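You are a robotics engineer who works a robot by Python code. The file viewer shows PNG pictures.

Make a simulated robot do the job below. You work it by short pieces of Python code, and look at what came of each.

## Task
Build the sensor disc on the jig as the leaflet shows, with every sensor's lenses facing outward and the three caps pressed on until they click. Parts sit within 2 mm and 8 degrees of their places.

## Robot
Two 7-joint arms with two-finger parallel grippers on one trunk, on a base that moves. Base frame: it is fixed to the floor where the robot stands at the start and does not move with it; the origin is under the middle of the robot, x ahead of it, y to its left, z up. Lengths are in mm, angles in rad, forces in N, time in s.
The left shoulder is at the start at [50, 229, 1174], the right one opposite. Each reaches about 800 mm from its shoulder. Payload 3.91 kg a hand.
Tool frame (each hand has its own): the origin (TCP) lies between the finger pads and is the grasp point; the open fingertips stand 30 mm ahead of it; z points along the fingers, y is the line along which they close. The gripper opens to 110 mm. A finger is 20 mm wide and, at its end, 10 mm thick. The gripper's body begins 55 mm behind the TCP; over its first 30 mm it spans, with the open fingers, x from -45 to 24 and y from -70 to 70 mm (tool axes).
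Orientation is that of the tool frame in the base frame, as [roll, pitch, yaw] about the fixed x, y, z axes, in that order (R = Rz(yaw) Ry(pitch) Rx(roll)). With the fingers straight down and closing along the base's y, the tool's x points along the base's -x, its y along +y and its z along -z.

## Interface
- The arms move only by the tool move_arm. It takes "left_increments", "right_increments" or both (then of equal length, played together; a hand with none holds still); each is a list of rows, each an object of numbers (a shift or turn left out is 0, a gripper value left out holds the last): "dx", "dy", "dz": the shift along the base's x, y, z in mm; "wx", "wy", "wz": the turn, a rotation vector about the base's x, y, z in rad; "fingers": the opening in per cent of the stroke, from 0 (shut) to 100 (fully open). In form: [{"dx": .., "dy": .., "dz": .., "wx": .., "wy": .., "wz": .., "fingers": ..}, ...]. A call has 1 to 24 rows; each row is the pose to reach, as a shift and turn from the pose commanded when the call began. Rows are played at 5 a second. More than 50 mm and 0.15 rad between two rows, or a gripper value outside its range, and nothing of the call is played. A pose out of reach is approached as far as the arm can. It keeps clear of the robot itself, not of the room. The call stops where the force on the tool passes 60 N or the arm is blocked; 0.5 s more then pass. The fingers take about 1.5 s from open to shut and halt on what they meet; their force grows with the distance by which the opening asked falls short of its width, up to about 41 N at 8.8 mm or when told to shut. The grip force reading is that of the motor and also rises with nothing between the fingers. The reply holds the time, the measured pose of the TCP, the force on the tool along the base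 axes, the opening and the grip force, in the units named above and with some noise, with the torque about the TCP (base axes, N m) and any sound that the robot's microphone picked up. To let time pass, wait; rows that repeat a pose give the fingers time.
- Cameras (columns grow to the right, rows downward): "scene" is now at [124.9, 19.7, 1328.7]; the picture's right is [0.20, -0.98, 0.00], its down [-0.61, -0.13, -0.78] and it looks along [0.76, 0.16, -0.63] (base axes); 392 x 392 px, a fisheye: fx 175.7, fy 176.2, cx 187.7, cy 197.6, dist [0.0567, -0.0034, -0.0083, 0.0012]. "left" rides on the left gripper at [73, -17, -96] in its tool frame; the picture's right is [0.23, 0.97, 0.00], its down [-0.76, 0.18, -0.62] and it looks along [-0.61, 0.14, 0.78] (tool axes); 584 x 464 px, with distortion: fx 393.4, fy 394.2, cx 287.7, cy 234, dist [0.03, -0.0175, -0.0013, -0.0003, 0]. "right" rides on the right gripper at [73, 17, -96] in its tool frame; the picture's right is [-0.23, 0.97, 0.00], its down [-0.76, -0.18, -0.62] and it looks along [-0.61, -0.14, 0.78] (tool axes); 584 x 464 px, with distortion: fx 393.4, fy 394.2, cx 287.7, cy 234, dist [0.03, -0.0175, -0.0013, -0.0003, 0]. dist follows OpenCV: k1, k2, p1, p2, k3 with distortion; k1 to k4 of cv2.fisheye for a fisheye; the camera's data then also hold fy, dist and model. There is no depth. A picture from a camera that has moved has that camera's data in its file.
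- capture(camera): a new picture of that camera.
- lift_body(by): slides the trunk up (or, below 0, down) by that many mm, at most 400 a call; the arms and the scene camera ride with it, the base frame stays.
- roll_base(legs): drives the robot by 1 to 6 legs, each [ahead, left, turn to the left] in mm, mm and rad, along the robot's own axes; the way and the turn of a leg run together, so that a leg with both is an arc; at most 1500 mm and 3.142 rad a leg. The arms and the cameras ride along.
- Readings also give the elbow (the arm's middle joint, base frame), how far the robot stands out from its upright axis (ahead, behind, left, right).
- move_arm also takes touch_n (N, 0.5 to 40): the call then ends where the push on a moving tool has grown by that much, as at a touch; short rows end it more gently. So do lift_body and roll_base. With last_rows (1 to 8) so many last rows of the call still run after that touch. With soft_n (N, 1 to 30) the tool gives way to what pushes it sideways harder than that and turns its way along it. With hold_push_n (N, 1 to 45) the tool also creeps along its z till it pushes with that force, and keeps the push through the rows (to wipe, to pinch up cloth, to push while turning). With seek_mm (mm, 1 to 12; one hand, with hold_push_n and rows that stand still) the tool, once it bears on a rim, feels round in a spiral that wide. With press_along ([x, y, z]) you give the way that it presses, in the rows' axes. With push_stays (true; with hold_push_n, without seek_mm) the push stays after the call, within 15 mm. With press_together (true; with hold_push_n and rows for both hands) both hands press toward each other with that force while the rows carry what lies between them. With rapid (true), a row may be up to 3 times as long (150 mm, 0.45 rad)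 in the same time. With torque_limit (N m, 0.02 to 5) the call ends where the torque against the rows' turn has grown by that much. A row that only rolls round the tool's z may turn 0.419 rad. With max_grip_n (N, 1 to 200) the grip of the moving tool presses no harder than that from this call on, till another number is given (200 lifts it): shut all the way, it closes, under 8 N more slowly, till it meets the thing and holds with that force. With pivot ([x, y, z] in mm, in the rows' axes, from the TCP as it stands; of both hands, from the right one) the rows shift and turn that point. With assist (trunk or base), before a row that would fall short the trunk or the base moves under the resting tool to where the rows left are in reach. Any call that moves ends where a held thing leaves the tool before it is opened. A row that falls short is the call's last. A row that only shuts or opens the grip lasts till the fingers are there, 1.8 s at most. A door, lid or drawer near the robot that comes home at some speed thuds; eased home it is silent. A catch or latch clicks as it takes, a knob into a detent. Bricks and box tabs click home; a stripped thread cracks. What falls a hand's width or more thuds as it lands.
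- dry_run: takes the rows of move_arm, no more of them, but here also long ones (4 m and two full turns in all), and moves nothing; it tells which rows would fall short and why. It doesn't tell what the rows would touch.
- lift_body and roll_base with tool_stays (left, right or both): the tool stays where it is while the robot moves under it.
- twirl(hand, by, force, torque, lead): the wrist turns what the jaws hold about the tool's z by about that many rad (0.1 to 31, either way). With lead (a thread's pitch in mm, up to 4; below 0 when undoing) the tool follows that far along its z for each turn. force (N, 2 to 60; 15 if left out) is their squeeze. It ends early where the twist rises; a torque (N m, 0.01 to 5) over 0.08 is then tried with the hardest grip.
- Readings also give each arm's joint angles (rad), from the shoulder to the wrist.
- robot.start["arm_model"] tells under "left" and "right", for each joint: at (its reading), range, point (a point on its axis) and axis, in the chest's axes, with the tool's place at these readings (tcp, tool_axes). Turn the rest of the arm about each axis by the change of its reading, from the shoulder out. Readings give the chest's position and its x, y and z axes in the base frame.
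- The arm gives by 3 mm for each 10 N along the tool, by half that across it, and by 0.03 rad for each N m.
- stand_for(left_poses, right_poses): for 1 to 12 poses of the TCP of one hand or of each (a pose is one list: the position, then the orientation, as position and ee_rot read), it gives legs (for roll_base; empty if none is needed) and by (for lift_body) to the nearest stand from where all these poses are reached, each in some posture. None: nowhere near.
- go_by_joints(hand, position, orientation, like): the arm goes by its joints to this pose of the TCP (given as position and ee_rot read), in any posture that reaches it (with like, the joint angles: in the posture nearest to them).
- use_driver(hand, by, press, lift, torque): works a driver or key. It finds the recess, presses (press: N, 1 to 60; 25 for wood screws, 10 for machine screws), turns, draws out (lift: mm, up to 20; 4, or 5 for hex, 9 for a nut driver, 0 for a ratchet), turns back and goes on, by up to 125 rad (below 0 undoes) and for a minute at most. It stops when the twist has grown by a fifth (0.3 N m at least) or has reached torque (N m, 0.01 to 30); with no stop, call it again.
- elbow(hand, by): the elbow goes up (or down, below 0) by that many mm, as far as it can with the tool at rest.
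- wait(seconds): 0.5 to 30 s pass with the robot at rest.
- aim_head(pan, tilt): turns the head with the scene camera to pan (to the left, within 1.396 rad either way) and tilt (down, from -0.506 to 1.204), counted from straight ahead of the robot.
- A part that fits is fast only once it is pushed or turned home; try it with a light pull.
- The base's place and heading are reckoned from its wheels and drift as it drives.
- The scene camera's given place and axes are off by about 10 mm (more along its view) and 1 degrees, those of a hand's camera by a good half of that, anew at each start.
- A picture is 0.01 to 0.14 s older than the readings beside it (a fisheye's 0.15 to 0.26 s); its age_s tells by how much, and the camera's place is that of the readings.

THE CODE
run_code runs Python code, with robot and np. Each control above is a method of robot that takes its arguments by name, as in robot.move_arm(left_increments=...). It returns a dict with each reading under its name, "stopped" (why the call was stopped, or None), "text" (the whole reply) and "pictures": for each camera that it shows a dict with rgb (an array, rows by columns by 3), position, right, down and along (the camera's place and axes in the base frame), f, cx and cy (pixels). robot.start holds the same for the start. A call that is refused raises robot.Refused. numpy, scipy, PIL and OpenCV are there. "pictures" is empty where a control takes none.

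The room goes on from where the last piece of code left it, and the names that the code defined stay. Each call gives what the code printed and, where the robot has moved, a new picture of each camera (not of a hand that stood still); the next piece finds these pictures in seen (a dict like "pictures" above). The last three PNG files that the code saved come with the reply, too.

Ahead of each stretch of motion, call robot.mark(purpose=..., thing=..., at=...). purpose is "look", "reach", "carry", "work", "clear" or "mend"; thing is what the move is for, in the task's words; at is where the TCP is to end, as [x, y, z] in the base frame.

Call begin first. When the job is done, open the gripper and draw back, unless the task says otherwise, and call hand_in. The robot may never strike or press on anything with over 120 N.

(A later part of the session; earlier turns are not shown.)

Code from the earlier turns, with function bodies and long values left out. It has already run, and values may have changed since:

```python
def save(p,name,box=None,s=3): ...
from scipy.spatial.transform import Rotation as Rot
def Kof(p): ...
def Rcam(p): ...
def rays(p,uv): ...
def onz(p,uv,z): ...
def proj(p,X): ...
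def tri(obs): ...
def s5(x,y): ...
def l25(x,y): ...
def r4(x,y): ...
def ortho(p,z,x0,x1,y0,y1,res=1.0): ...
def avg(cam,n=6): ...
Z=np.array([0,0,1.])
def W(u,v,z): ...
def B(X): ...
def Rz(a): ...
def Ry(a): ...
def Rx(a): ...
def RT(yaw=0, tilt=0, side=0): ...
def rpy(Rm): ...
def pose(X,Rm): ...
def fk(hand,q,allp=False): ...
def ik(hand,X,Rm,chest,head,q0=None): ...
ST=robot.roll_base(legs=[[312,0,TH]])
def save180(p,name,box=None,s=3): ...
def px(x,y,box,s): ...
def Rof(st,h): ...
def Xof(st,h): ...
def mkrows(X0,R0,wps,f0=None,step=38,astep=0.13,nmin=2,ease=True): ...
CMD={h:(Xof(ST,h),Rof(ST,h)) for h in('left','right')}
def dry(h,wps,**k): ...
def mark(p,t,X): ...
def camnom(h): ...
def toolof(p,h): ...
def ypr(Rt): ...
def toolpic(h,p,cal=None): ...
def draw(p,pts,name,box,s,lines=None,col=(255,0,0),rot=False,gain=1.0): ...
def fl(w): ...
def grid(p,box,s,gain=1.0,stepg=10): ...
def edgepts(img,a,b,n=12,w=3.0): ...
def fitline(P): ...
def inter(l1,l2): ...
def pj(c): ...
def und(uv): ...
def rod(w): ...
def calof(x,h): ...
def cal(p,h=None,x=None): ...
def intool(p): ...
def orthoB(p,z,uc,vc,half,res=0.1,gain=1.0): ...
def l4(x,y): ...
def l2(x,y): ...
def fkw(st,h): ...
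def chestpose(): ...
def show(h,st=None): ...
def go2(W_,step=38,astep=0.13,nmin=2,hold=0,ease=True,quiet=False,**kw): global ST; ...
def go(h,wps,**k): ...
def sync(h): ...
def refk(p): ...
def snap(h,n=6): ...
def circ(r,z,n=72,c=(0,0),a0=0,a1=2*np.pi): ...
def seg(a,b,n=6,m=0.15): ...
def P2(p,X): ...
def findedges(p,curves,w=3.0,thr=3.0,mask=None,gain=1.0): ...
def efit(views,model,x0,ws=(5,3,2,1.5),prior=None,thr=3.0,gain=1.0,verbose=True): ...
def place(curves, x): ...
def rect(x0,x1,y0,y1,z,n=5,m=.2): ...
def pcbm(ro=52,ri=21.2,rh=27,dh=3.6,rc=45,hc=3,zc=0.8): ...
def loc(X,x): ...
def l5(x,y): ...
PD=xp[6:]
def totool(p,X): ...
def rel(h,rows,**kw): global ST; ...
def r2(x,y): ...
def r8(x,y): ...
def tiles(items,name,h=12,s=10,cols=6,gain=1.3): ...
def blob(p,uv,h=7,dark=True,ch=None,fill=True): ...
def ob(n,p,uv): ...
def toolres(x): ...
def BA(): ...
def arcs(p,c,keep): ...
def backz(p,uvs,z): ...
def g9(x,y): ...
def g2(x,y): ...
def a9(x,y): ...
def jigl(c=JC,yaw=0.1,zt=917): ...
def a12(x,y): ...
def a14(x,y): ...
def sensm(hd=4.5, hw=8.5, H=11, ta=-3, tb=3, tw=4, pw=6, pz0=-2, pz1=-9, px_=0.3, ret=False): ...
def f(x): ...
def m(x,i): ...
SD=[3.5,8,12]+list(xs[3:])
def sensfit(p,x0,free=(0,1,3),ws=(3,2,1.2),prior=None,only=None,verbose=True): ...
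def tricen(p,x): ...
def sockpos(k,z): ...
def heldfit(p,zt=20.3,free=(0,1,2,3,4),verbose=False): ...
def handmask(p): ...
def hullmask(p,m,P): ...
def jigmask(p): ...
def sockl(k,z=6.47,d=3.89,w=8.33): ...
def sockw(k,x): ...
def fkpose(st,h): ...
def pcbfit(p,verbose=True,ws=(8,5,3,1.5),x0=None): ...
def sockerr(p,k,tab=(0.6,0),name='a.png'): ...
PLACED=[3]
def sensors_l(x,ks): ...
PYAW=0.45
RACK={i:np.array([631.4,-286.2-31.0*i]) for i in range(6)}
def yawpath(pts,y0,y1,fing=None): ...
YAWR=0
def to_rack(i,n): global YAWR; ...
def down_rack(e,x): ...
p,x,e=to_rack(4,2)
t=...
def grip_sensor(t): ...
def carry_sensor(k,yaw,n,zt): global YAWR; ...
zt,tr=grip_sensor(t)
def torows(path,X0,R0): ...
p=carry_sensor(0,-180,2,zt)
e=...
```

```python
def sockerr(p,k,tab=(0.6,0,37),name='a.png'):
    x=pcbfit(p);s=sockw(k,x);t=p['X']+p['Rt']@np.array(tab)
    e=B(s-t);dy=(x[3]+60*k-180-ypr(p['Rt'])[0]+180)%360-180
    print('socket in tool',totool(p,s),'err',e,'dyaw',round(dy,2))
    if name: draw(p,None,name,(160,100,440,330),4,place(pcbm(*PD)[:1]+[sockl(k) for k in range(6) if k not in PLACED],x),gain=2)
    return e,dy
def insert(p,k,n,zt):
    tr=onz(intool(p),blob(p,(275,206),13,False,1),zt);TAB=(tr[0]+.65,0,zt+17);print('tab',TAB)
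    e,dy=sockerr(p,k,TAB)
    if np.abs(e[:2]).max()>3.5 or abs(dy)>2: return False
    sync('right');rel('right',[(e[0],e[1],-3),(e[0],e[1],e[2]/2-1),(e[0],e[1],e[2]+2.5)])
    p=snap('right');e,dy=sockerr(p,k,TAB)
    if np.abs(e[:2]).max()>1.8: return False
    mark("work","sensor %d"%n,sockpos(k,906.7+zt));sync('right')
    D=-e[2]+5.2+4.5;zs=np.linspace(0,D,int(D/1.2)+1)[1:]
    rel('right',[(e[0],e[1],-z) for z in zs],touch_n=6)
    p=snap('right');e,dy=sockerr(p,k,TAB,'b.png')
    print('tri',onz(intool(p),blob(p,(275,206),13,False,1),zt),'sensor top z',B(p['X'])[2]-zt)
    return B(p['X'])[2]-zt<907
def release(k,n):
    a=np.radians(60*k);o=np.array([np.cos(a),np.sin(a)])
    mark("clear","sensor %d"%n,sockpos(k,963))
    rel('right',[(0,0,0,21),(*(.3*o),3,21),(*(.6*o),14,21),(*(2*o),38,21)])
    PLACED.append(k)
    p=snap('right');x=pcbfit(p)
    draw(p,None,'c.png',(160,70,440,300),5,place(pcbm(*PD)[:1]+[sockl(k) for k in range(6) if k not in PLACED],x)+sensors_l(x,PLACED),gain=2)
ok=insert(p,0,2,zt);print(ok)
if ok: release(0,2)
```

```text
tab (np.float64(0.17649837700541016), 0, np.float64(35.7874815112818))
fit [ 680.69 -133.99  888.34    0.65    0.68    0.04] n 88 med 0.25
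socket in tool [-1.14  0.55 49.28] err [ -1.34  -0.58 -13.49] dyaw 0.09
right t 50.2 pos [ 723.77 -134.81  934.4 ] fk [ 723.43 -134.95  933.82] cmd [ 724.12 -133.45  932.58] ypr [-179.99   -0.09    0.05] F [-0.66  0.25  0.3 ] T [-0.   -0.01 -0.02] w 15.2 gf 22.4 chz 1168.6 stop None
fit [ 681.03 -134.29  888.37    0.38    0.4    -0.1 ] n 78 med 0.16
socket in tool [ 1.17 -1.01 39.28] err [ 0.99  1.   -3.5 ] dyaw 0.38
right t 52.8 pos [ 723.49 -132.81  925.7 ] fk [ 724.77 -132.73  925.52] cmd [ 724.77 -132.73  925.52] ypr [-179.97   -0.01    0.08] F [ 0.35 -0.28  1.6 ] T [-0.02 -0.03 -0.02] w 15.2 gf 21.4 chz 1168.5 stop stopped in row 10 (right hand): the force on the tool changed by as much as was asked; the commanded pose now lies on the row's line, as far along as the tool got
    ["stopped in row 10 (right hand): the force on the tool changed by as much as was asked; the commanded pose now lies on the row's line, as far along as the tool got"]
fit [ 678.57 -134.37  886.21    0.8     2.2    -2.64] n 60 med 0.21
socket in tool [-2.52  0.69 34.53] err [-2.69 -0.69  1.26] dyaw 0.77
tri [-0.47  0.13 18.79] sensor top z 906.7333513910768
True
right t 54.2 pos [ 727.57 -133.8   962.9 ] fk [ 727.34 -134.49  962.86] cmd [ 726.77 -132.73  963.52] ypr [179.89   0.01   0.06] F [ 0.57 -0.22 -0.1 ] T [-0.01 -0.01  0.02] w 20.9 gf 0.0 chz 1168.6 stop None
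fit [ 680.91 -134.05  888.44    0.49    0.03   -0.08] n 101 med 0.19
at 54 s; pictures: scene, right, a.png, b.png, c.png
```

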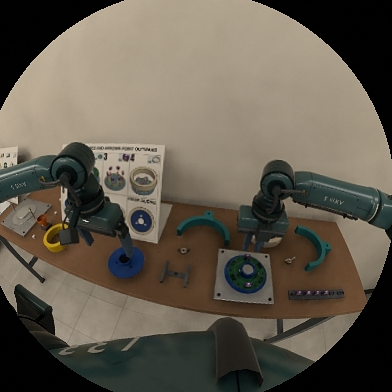

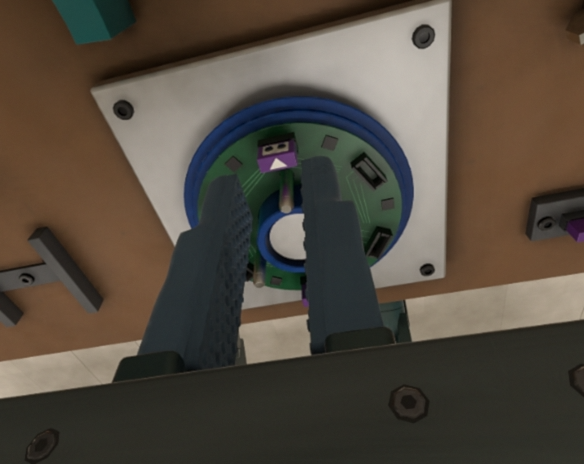

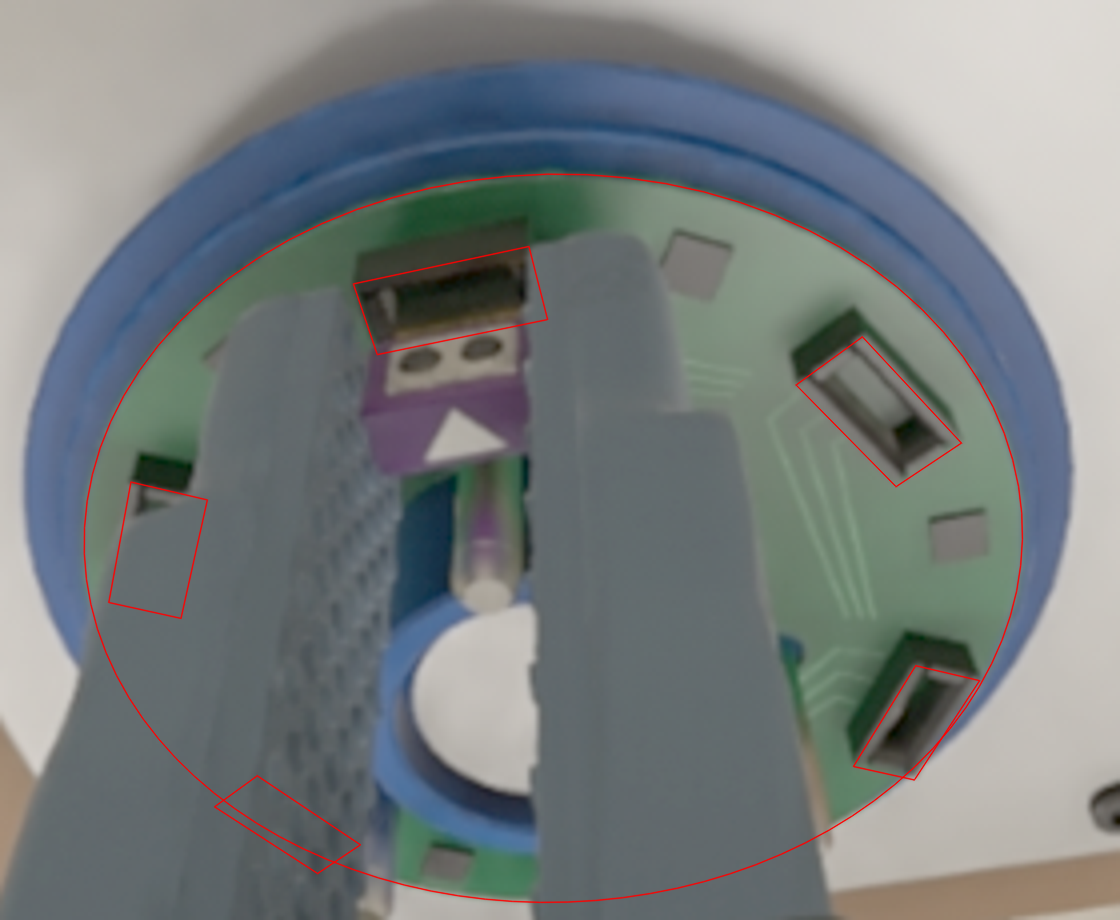

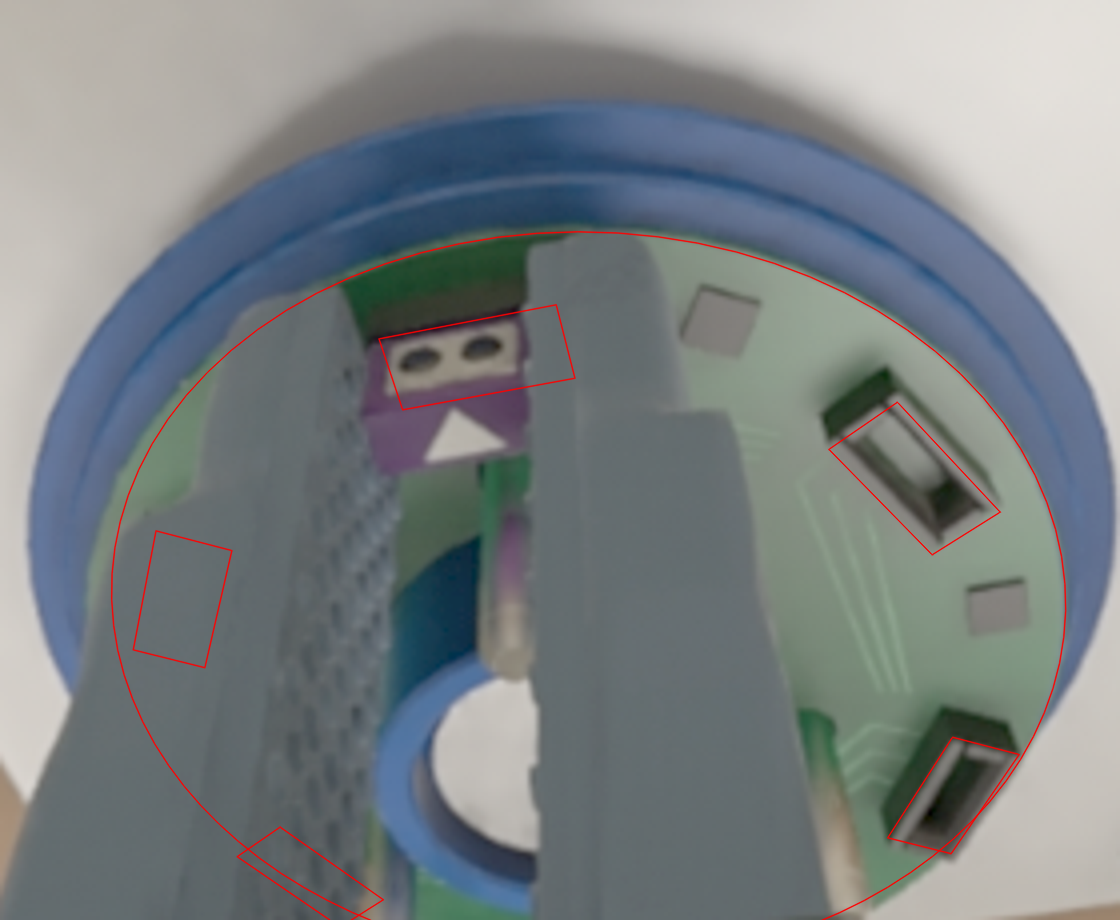

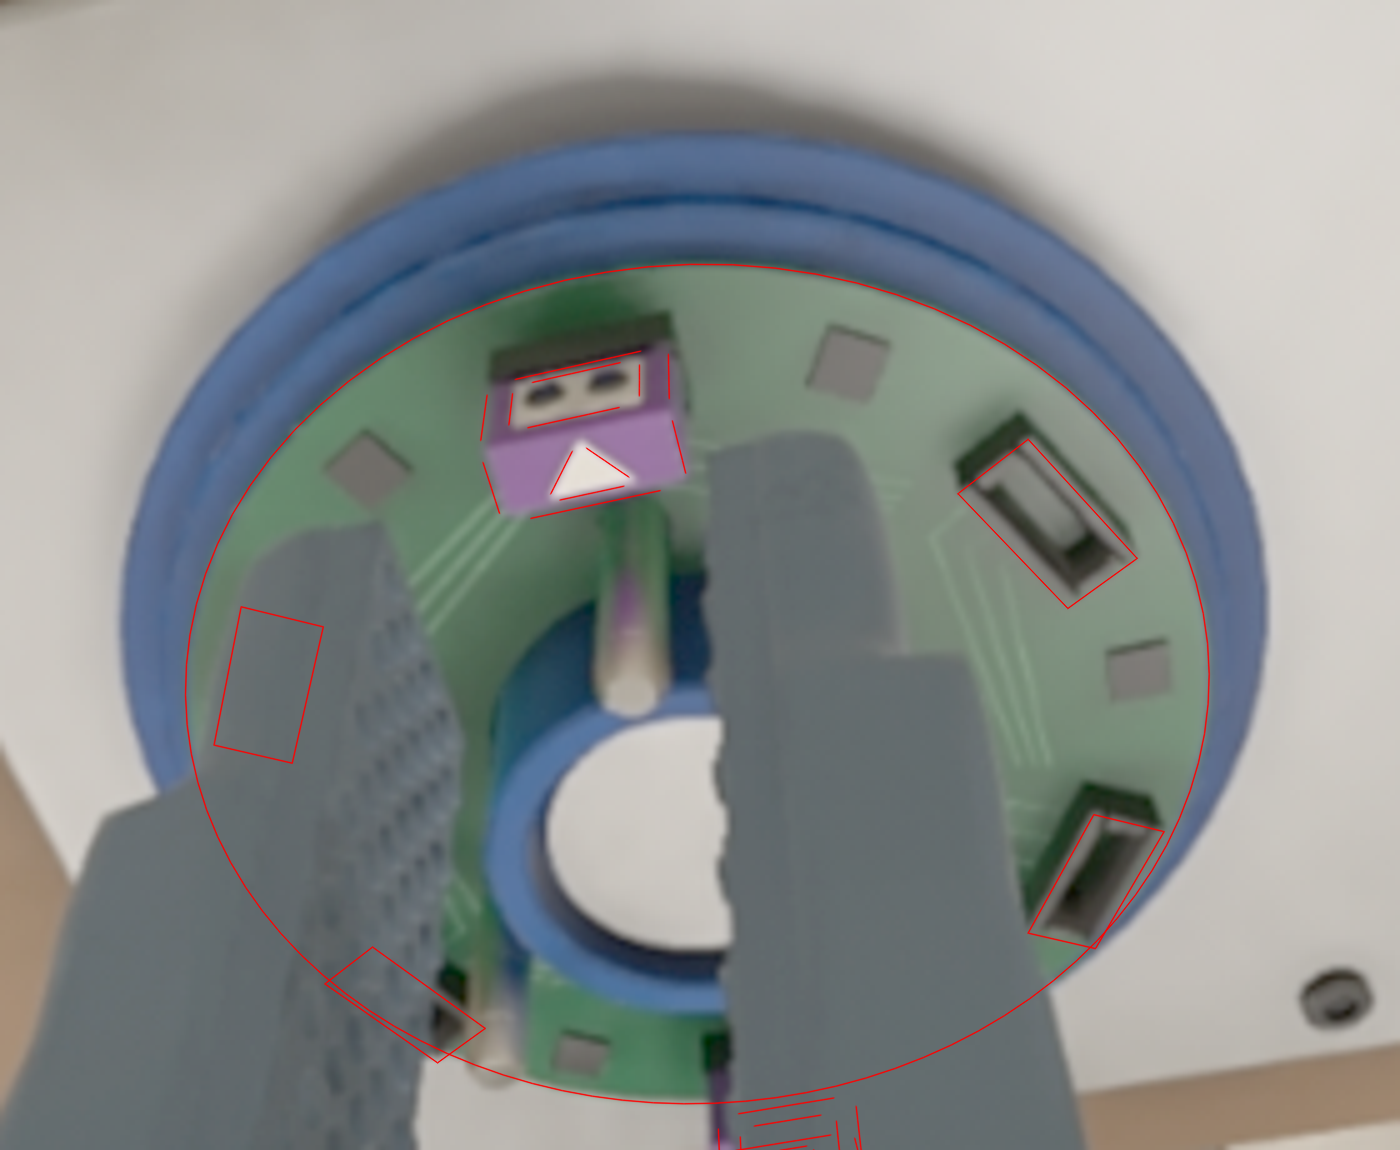

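```python
def down_rack(e,x):
    sync('right');e=e.copy();e[:2]*=.75
    rel('right',[(e[0],e[1]-.2,-2.5),(e[0],e[1]-.2,-5),(e[0],e[1]-.2,-9),(e[0],e[1],e[2]+2.5),(e[0],e[1],e[2]+.3)],touch_n=5)
    p=snap('right');x=sensfit(p,tricen(p,x),only=[0,1,2,3,7],ws=(2,1.2));t=totool(p,W(*x[:3]));print('sensor in tool',t)
    draw(p,None,'b.png',(200,130,380,260),5,place(sensm(*SD),x),gain=2);return t
def insert(p,k,n,zt):
    tr=onz(intool(p),blob(p,(275,206),13,False,1),zt);TAB=(tr[0]+.65,0,zt+17);print('tab',np.array(TAB))
    e,dy=sockerr(p,k,TAB)
    if np.abs(e[:2]).max()>3.5 or abs(dy)>2: return False
    e[:2]*=.65
    sync('right');rel('right',[(e[0],e[1],-3),(e[0],e[1],e[2]/2-1),(e[0],e[1],e[2]+2.5)])
    p=snap('right');e,dy=sockerr(p,k,TAB)
    if np.abs(e[:2]).max()>1.8: return False
    e[:2]*=.6
    mark("work","sensor %d"%n,sockpos(k,906.7+zt));sync('right')
    D=-e[2]+5.2+4.5;zs=np.linspace(0,D,int(D/1.2)+1)[1:]
    rel('right',[(e[0],e[1],-z) for z in zs],touch_n=6)
    p=snap('right');draw(p,None,'b.png',(160,100,440,330),4,gain=2)
    print('tri',onz(intool(p),blob(p,(275,206),13,False,1),zt),'sensor top z',B(p['X'])[2]-zt)
    return B(p['X'])[2]-zt<907.3
def fetch(i,n,k,yaw):
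    global zt,p
    p,x,e=to_rack(i,n)
    if np.abs(e[:2]).max()>3.5: return False
    t=down_rack(e,x)
    if ST['stopped'] or np.abs(t-[0,0,20]).max()>1.7: return False
    rel('right',[(0,0,0,0),(0,0,0,0)],max_grip_n=25)
    p=snap('right');zt=(totool(p,W(631,B(p['X'])[1],885.3))[2]+t[2])/2
    if not 13.5<ST['right_grip_width']<16: return False
    p=carry_sensor(k,yaw,n,zt)
    return p is not None
ok=fetch(3,3,2,-60);print(ok)
if ok: ok=insert(p,2,3,zt);print(ok)
if ok: release(2,3)
```

```text
right t 59.4 pos [ 631.43 -379.5   921.7 ] fk [ 630.76 -379.91  920.97] cmd [ 631.4 -379.8  920.5] ypr [ 0.21 -0.06  0.21] F [ 0.43 -0.4   0.4 ] T [ 0.01 -0.04 -0.01] w 20.9 gf 0.1 chz 1172.0 stop None
fit [ 630.17 -379.46    0.2 ] n 38 med 0.05
sensor in tool [ 0.63  0.32 35.67] err [ -0.61   0.37 -15.67]
right t 60.7 pos [ 630.49 -380.53  905.6 ] fk [ 630.82 -379.97  905.66] cmd [ 630.3  -379.63  905.6 ] ypr [ 0.13 -0.25  0.2 ] F [-0.52  0.42  0.1 ] T [ 0.01 -0.01 -0.01] w 20.9 gf 0.0 chz 1172.0 stop None
fit [ 631.22 -379.23   -0.15] n 38 med 0.08
sensor in tool [-0.31  0.66 20.37]
right t 61.7 pos [ 630.49 -380.53  905.6 ] fk [ 630.82 -379.97  905.66] cmd [ 630.3  -379.63  905.6 ] ypr [ 0.13 -0.25  0.2 ] F [-0.42 -1.44  0.  ] T [-0.02  0.   -0.01] w 15.0 gf 22.7 chz 1172.0 stop None
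every row is in reach
right t 62.8 pos [ 630.27 -379.15  919.6 ] fk [ 629.89 -379.5   919.  ] cmd [ 630.82 -379.97  919.66] ypr [ 0.21 -0.14  0.2 ] F [-0.4  -0.43 -1.1 ] T [ 0.02  0.02 -0.04] w 15.0 gf 21.7 chz 1172.0 stop None
right t 65.4 pos [659.87 -96.81 944.  ] fk [659.79 -96.4  944.01] cmd [658.95 -96.4  944.  ] ypr [-59.66   0.31  -0.01] F [-0.5 -0.4 -0.2] T [ 0.02 -0.01  0.03] w 15.0 gf 21.5 chz 1169.1 stop None
True
tab [-0.49  0.   37.36]
fit [ 680.39 -133.86  889.06    0.45    0.06   -0.12] n 81 med 0.17
socket in tool [ 0.49 -1.2  48.54] err [ -1.56   0.28 -11.17] dyaw 0.11
right t 66.3 pos [658.56 -95.3  935.4 ] fk [656.6  -95.5  935.18] cmd [658.78 -96.21 935.34] ypr [-59.51   0.21  -0.03] F [ 0.32 -0.89  0.1 ] T [-0.04 -0.02  0.02] w 15.0 gf 22.3 chz 1169.2 stop None
fit [ 680.   -133.15  889.17    0.55   -0.01   -0.08] n 71 med 0.24
socket in tool [-0.99  1.05 39.6 ] err [ 1.15  0.11 -2.24] dyaw 0.05
right t 69.0 pos [658.76 -95.34 927.4 ] fk [658.15 -94.35 926.77] cmd [658.15 -94.35 926.77] ypr [-59.52   0.19  -0.01] F [-0.34 -0.13  0.5 ] T [0.01 0.04 0.  ] w 15.0 gf 21.9 chz 1169.1 stop stopped in row 9 (right hand): the force on the tool changed by as much as was asked; the commanded pose now lies on the row's line, as far along as the tool got
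    ["stopped in row 9 (right hand): the force on the tool changed by as much as was asked; the commanded pose now lies on the row's line, as far along as the tool got"]
tri [-1.13  0.04 20.36] sensor top z 906.4041064217681
True
right t 70.4 pos [656.26 -94.6  964.2 ] fk [655.93 -94.07 963.82] cmd [657.15 -92.62 964.77] ypr [-59.46   0.22  -0.05] F [-0.46  0.71 -0.2 ] T [-0.01  0.   -0.01] w 21.0 gf 0.0 chz 1169.2 stop None
fit [ 680.07 -133.1   888.65    0.6     0.01   -0.07] n 100 med 0.21
at 70 s; pictures: scene, right, a.png, b.png, c.png
```

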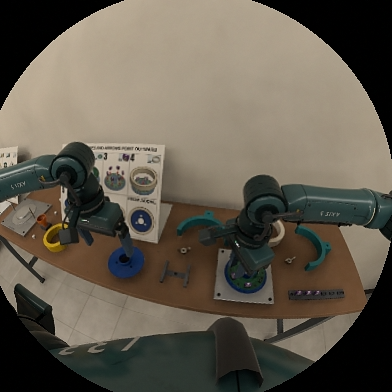

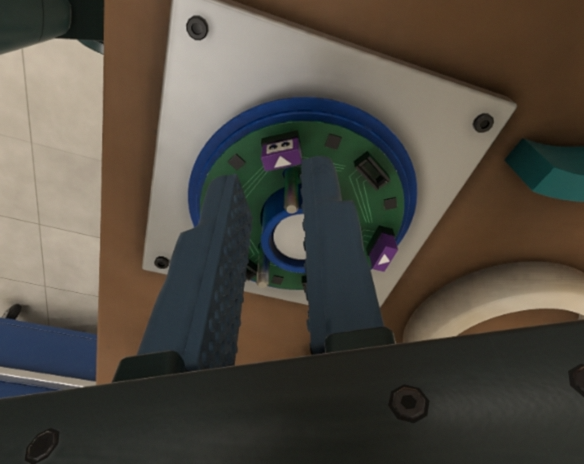

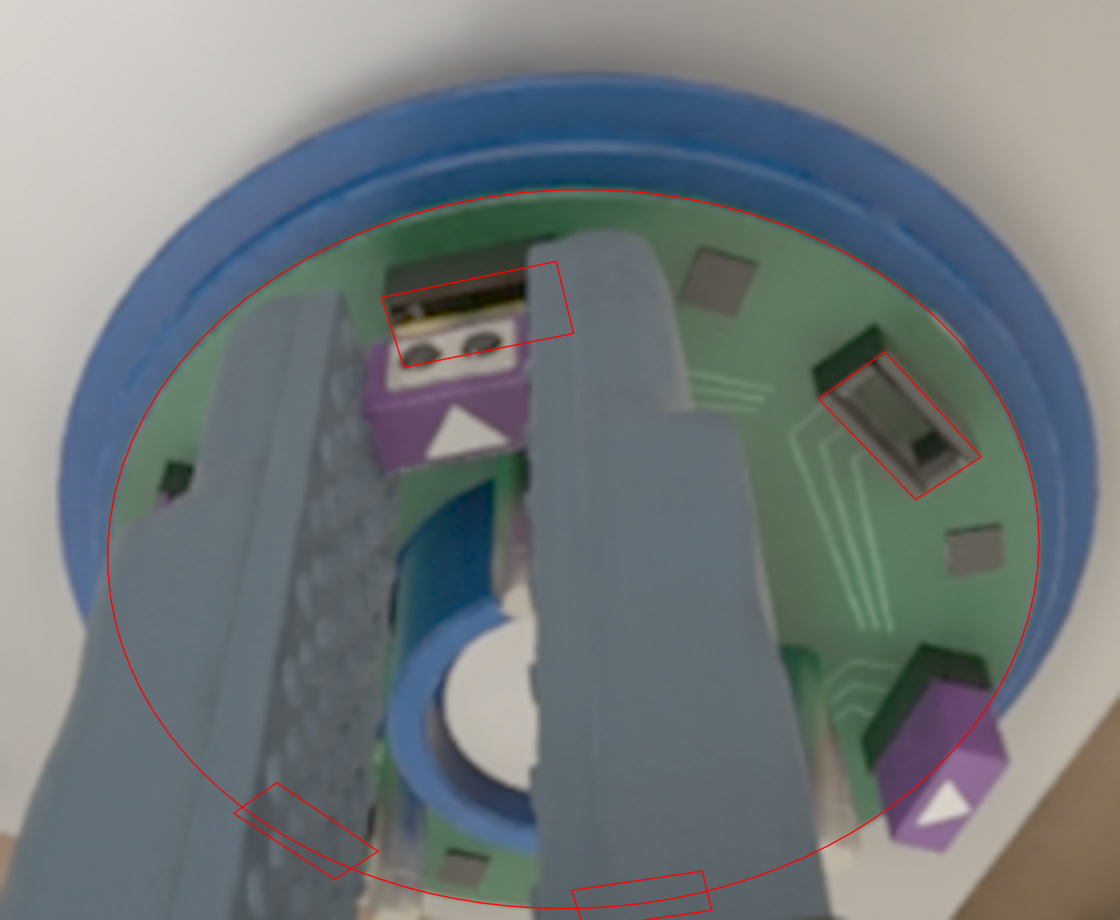

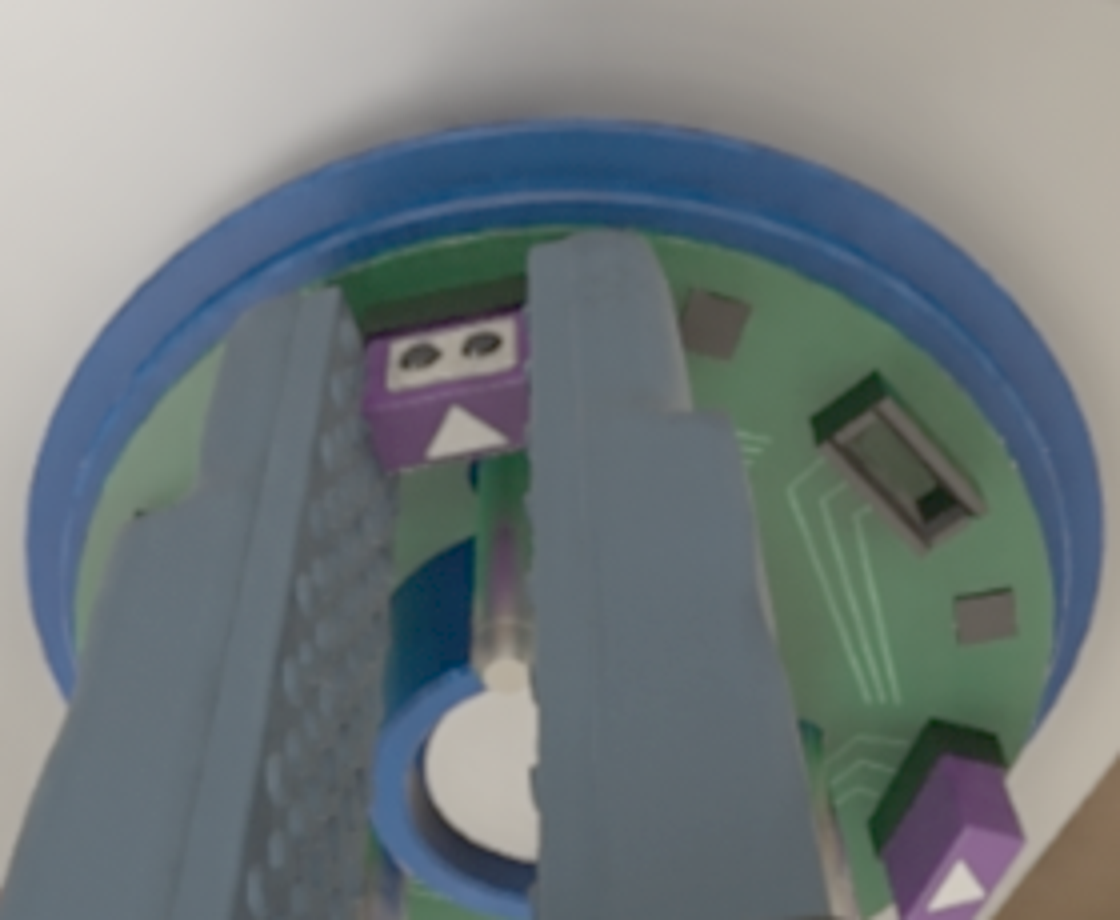

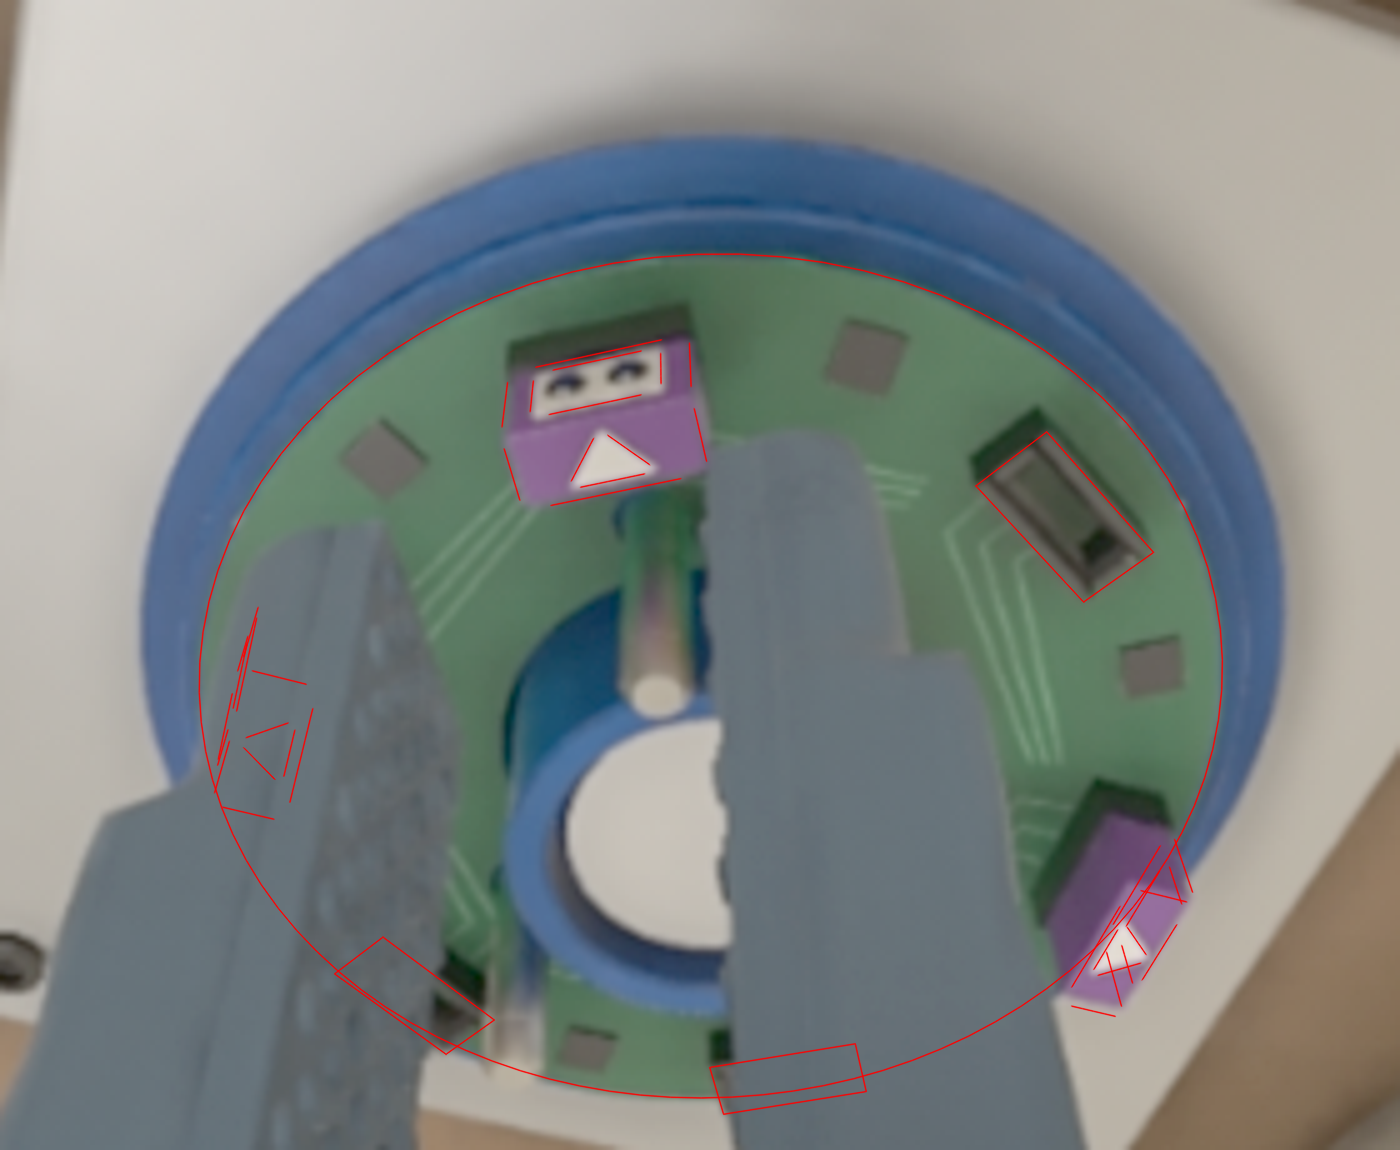

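```python
ok=fetch(2,4,5,-240);print(ok,ST['right_joint angles'])
if ok: ok=insert(p,5,4,zt);print(ok)
if ok: release(5,4)
```

```text
right t 72.6 pos [ 632.43 -346.57  921.5 ] fk [ 632.11 -347.74  921.65] cmd [ 631.4 -348.8  920.5] ypr [ 0.15 -0.38 -0.13] F [ 0.34 -0.79 -0.3 ] T [-0.01 -0.04  0.01] w 21.0 gf 0.0 chz 1167.6 stop None
fit [ 630.69 -348.31   -0.29] n 38 med 0.05
sensor in tool [ 1.67 -0.49 36.34] err [ -1.56  -0.53 -16.35]
right t 74.0 pos [ 631.81 -348.48  904.5 ] fk [ 631.79 -349.12  904.51] cmd [ 630.94 -348.13  905.6 ] ypr [ 0.04 -0.4  -0.22] F [ 0.11  0.49 -1.  ] T [ 0.01 -0.02 -0.02] w 21.0 gf 0.0 chz 1167.6 stop None
fit [ 630.84 -348.58    0.08] n 38 med 0.09
sensor in tool [ 1.08  0.61 19.2 ]
right t 75.0 pos [ 631.71 -348.46  904.4 ] fk [ 631.36 -348.6   904.55] cmd [ 630.94 -348.13  905.6 ] ypr [ 0.15 -0.4  -0.19] F [ 1.39 -0.2  -1.5 ] T [-0.02  0.01 -0.04] w 14.9 gf 22.6 chz 1167.6 stop None
every row is in reach
right t 76.1 pos [ 632.38 -348.2   917.8 ] fk [ 632.36 -347.37  918.42] cmd [ 631.36 -348.6   918.55] ypr [ 0.12 -0.46 -0.08] F [-0.3  -0.45  0.2 ] T [-0.02 -0.01  0.  ] w 14.9 gf 22.7 chz 1167.6 stop None
right t 83.5 pos [ 703.51 -172.07  943.  ] fk [ 703.35 -170.46  942.83] cmd [ 703.05 -171.4   944.  ] ypr [120.29   0.35   0.09] F [0.41 0.01 0.2 ] T [-0.02 -0.01 -0.02] w 14.9 gf 23.0 chz 1168.2 stop None
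True [1.553, 0.7, -1.67, 2.014, -1.634, 1.482, 2.349]
tab [ 0.78  0.   36.22]
fit [ 680.27 -133.3   888.34    0.51   -0.     -0.03] n 91 med 0.15
socket in tool [-0.55  0.94 48.  ] err [ -1.47   0.6  -11.78] dyaw 0.22
right t 84.4 pos [ 705.04 -171.17  933.1 ] fk [ 703.22 -170.52  933.52] cmd [ 702.4  -170.07  933.55] ypr [120.36   0.29   0.18] F [-0.26  0.67 -0.4 ] T [ 0.03 -0.02  0.03] w 14.9 gf 23.1 chz 1168.2 stop None
fit [ 680.38 -133.44  887.94    0.49    0.03    0.  ] n 79 med 0.11
socket in tool [-0.26  0.74 39.13] err [-1.17  0.51 -2.91] dyaw 0.13
right t 87.1 pos [ 702.79 -170.68  925.  ] fk [ 701.87 -170.19  924.96] cmd [ 701.87 -170.19  924.96] ypr [120.42   0.28   0.02] F [-0.18 -0.37  1.2 ] T [-0.03  0.01 -0.01] w 14.9 gf 22.6 chz 1168.2 stop stopped in row 10 (right hand): the force on the tool changed by as much as was asked; the commanded pose now lies on the row's line, as far along as the tool got
    ["stopped in row 10 (right hand): the force on the tool changed by as much as was asked; the commanded pose now lies on the row's line, as far along as the tool got"]
tri [ 0.12  0.11 19.22] sensor top z 905.7338651430005
True
right t 88.4 pos [ 701.91 -172.85  963.4 ] fk [ 701.42 -173.05  963.42] cmd [ 702.87 -171.92  962.96] ypr [120.33   0.34   0.1 ] F [ 0.32 -0.89  0.1 ] T [-0.   -0.01  0.02] w 20.8 gf 0.0 chz 1168.2 stop None
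fit [ 681.09 -134.21  888.1     1.58    0.06    0.06] n 118 med 0.13
at 88 s; pictures: scene, right, a.png, b.png, c.png
```

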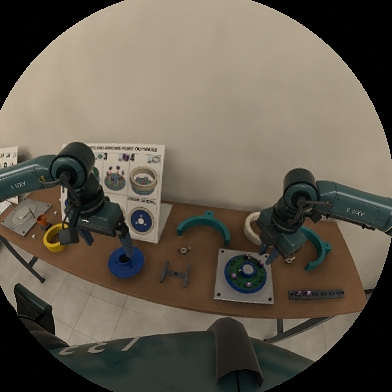

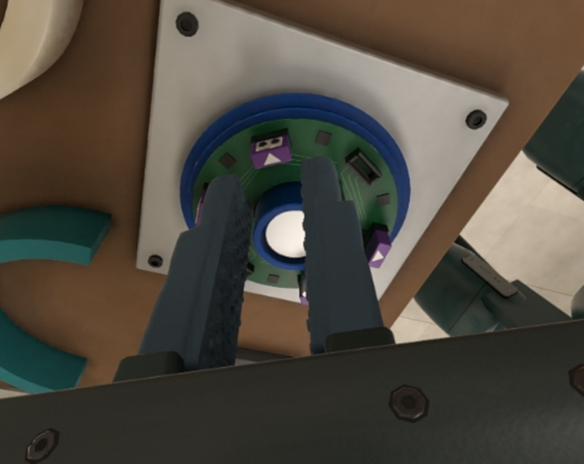

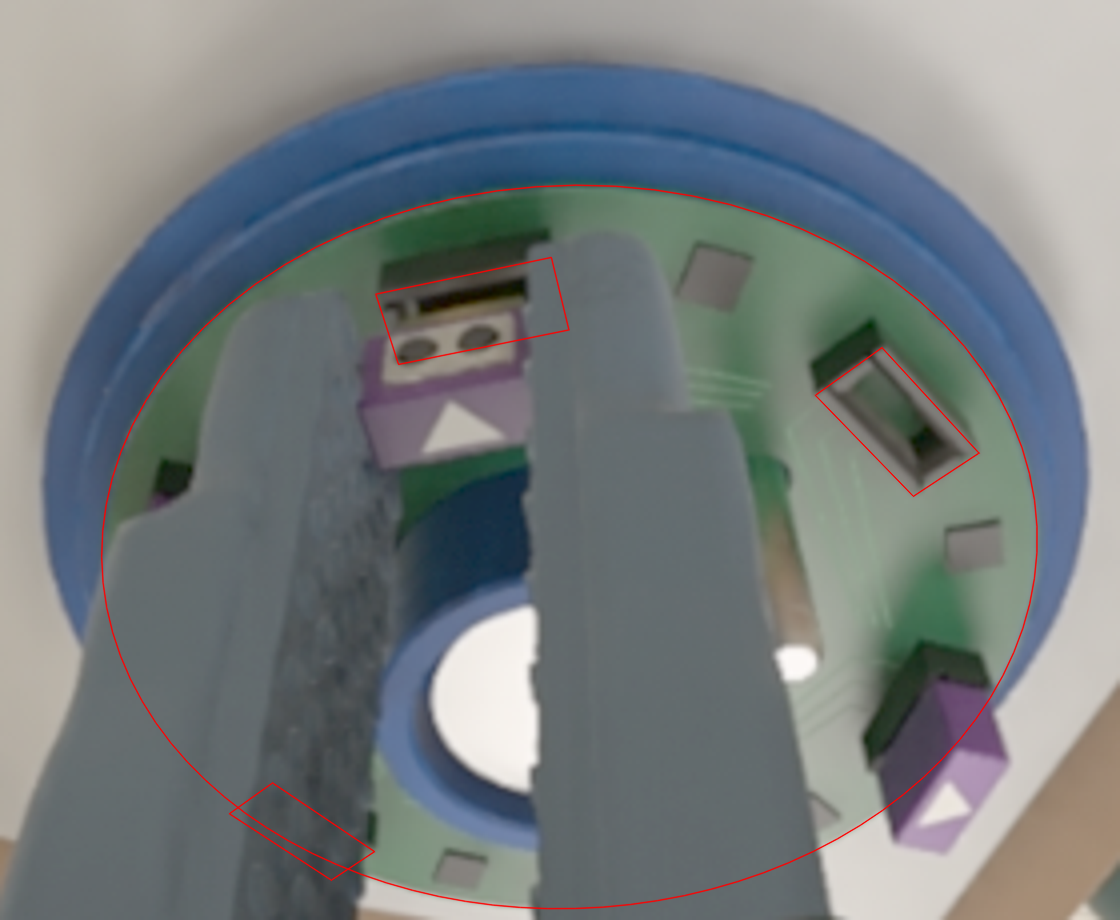

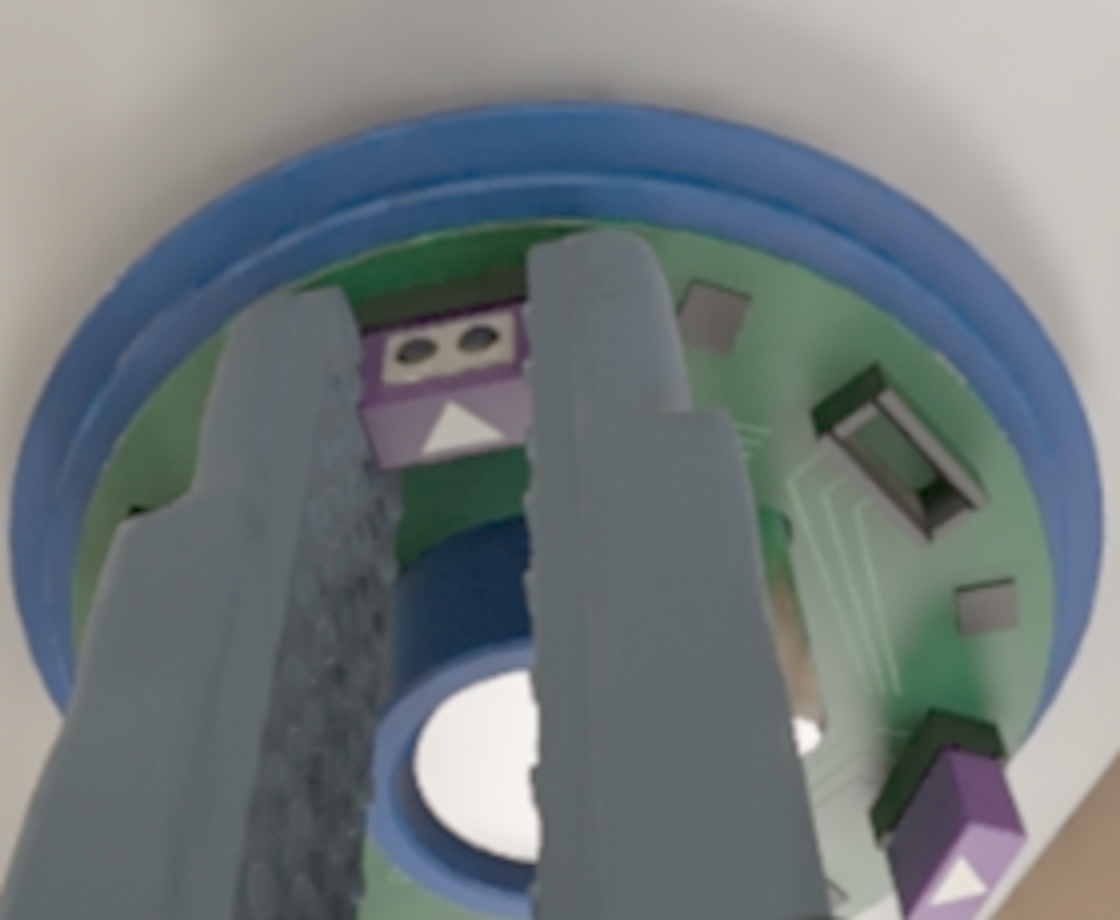

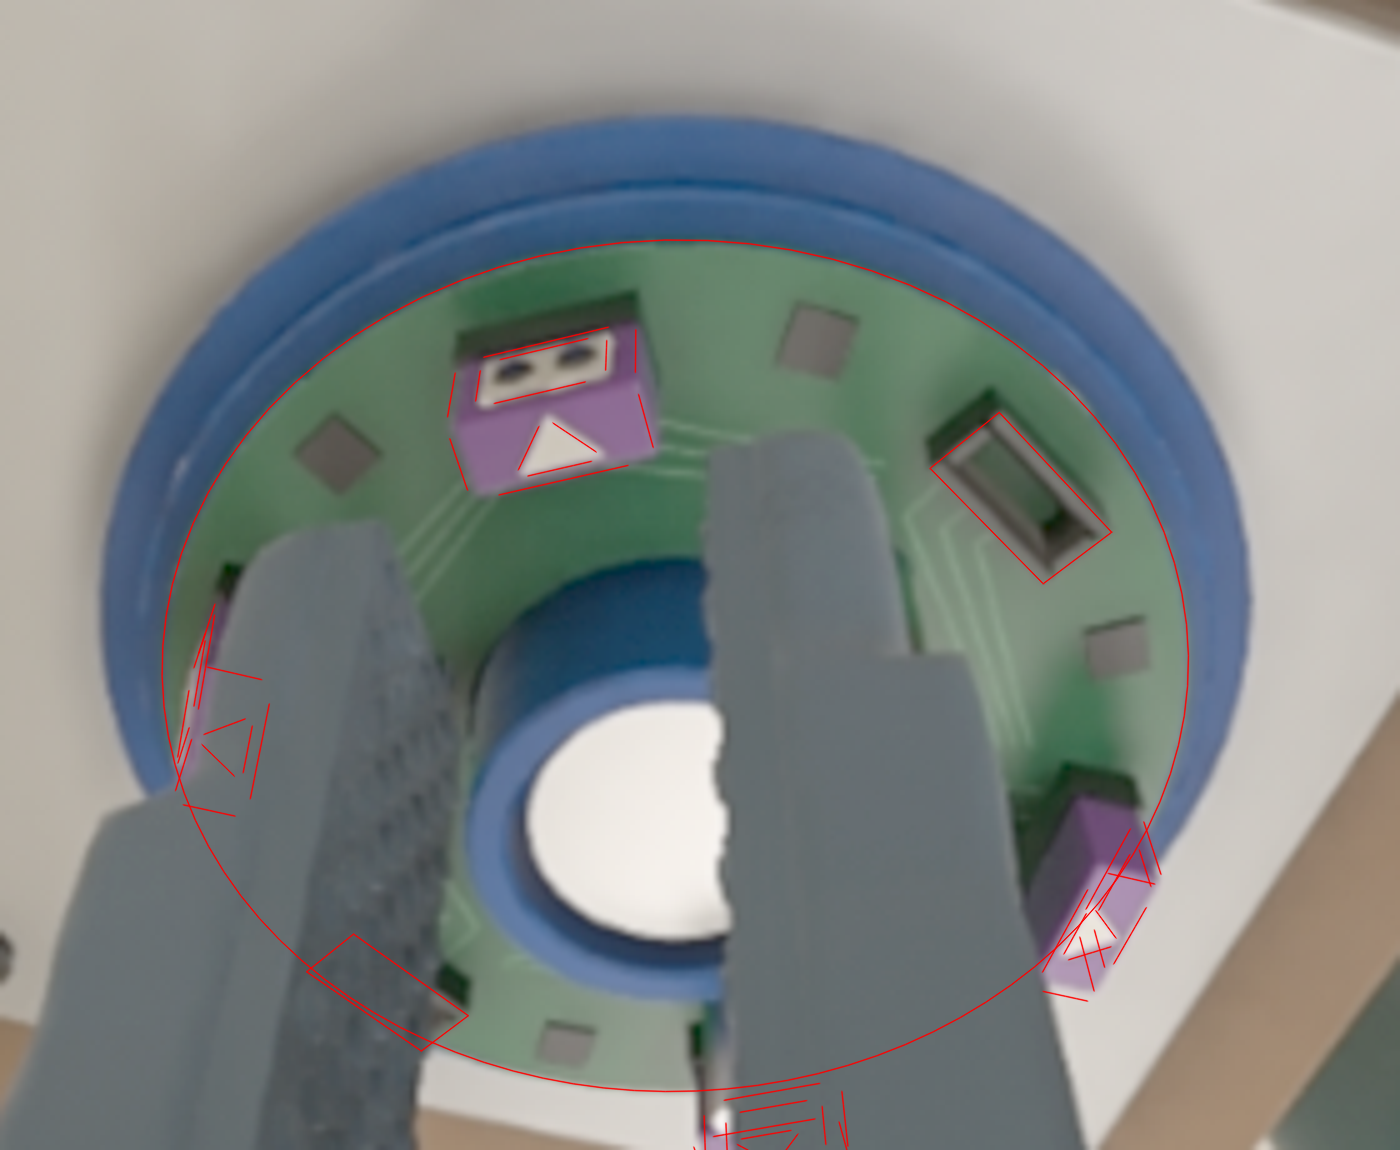

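```python
PYAW=1.5
ok=fetch(1,5,4,60);print(ok,ST['right_joint angles'])
if ok: ok=insert(p,4,5,zt);print(ok)
if ok: release(4,5)
```

```text
right t 95.6 pos [ 632.66 -316.23  918.6 ] fk [ 632.6  -316.65  919.01] cmd [ 631.4 -317.8  920.5] ypr [ 0.05 -0.19 -0.13] F [-0.32 -0.54 -0.6 ] T [-0.02 -0.03 -0.04] w 20.8 gf 0.0 chz 1169.7 stop None
fit [ 631.12 -317.04    0.06] n 38 med 0.04
sensor in tool [ 1.6  -0.31 33.71] err [ -1.55  -0.35 -13.71]
right t 97.0 pos [ 630.03 -316.58  906.  ] fk [ 631.01 -316.94  906.3 ] cmd [ 631.44 -316.91  905.6 ] ypr [-0.04 -0.15 -0.06] F [-0.43 -0.11 -0.7 ] T [0.03 0.03 0.06] w 20.8 gf 0.0 chz 1168.4 stop None
fit [ 630.76 -316.86    0.06] n 39 med 0.09
sensor in tool [ 0.3  0.1 21. ]
right t 97.9 pos [ 630.05 -316.48  905.9 ] fk [ 631.01 -316.94  906.23] cmd [ 631.44 -316.91  905.6 ] ypr [-0.04 -0.15 -0.06] F [-0.34 -0.13  0.3 ] T [-0.03  0.01  0.  ] w 14.7 gf 22.3 chz 1168.4 stop None
every row is in reach
right t 99.0 pos [ 632.44 -316.28  919.6 ] fk [ 633.03 -316.54  919.85] cmd [ 631.01 -316.94  920.23] ypr [-0.13 -0.2   0.02] F [1.24 0.55 0.1 ] T [ 0.02  0.01 -0.02] w 14.7 gf 22.5 chz 1168.4 stop None
right t 101.3 pos [ 660.87 -173.36  943.1 ] fk [ 659.16 -172.67  943.31] cmd [ 660.24 -172.13  944.  ] ypr [61.67  0.    0.16] F [-0.28  0.57 -0.9 ] T [ 0.02 -0.01  0.  ] w 14.7 gf 22.7 chz 1166.6 stop None
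True [1.576, 0.752, -1.696, 2.182, -1.635, 1.468, -2.796]
tab [ 0.26  0.   37.96]
fit [ 679.93 -133.46  888.61    1.68    0.05    0.02] n 79 med 0.14
socket in tool [-0.9   0.17 48.23] err [  0.37   1.11 -10.26] dyaw 0.0
right t 102.2 pos [ 659.51 -171.63  935.7 ] fk [ 660.15 -171.06  936.29] cmd [ 659.4  -171.95  935.54] ypr [61.63 -0.09  0.1 ] F [-0.93  0.41  0.4 ] T [-0.01 -0.03 -0.01] w 14.7 gf 21.6 chz 1166.6 stop None
fit [ 680.7  -133.2   889.05    1.75   -0.15    0.11] n 76 med 0.14
socket in tool [ 0.48 -0.25 40.89] err [ 0.11 -0.31 -2.93] dyaw 0.12
right t 104.7 pos [ 660.85 -171.11  927.2 ] fk [ 660.8  -171.67  927.27] cmd [ 660.8  -171.67  927.27] ypr [61.57 -0.12  0.17] F [0.03 0.61 1.7 ] T [ 0.01 -0.03 -0.01] w 14.7 gf 21.9 chz 1166.6 stop stopped in row 10 (right hand): the force on the tool changed by as much as was asked; the commanded pose now lies on the row's line, as far along as the tool got
    ["stopped in row 10 (right hand): the force on the tool changed by as much as was asked; the commanded pose now lies on the row's line, as far along as the tool got"]
tri [-0.39  0.08 20.96] sensor top z 906.3055376776184
True
right t 106.2 pos [ 660.58 -173.3   965.9 ] fk [ 660.11 -173.56  965.84] cmd [ 659.8  -173.41  965.27] ypr [61.56 -0.06  0.05] F [ 0.17 -0.14  0.4 ] T [0.08 0.02 0.03] w 20.9 gf 0.1 chz 1166.6 stop None
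fit [ 681.21 -133.83  888.47    1.39    0.05    0.04] n 99 med 0.12
at 106 s; pictures: scene, right, a.png, b.png, c.png
```

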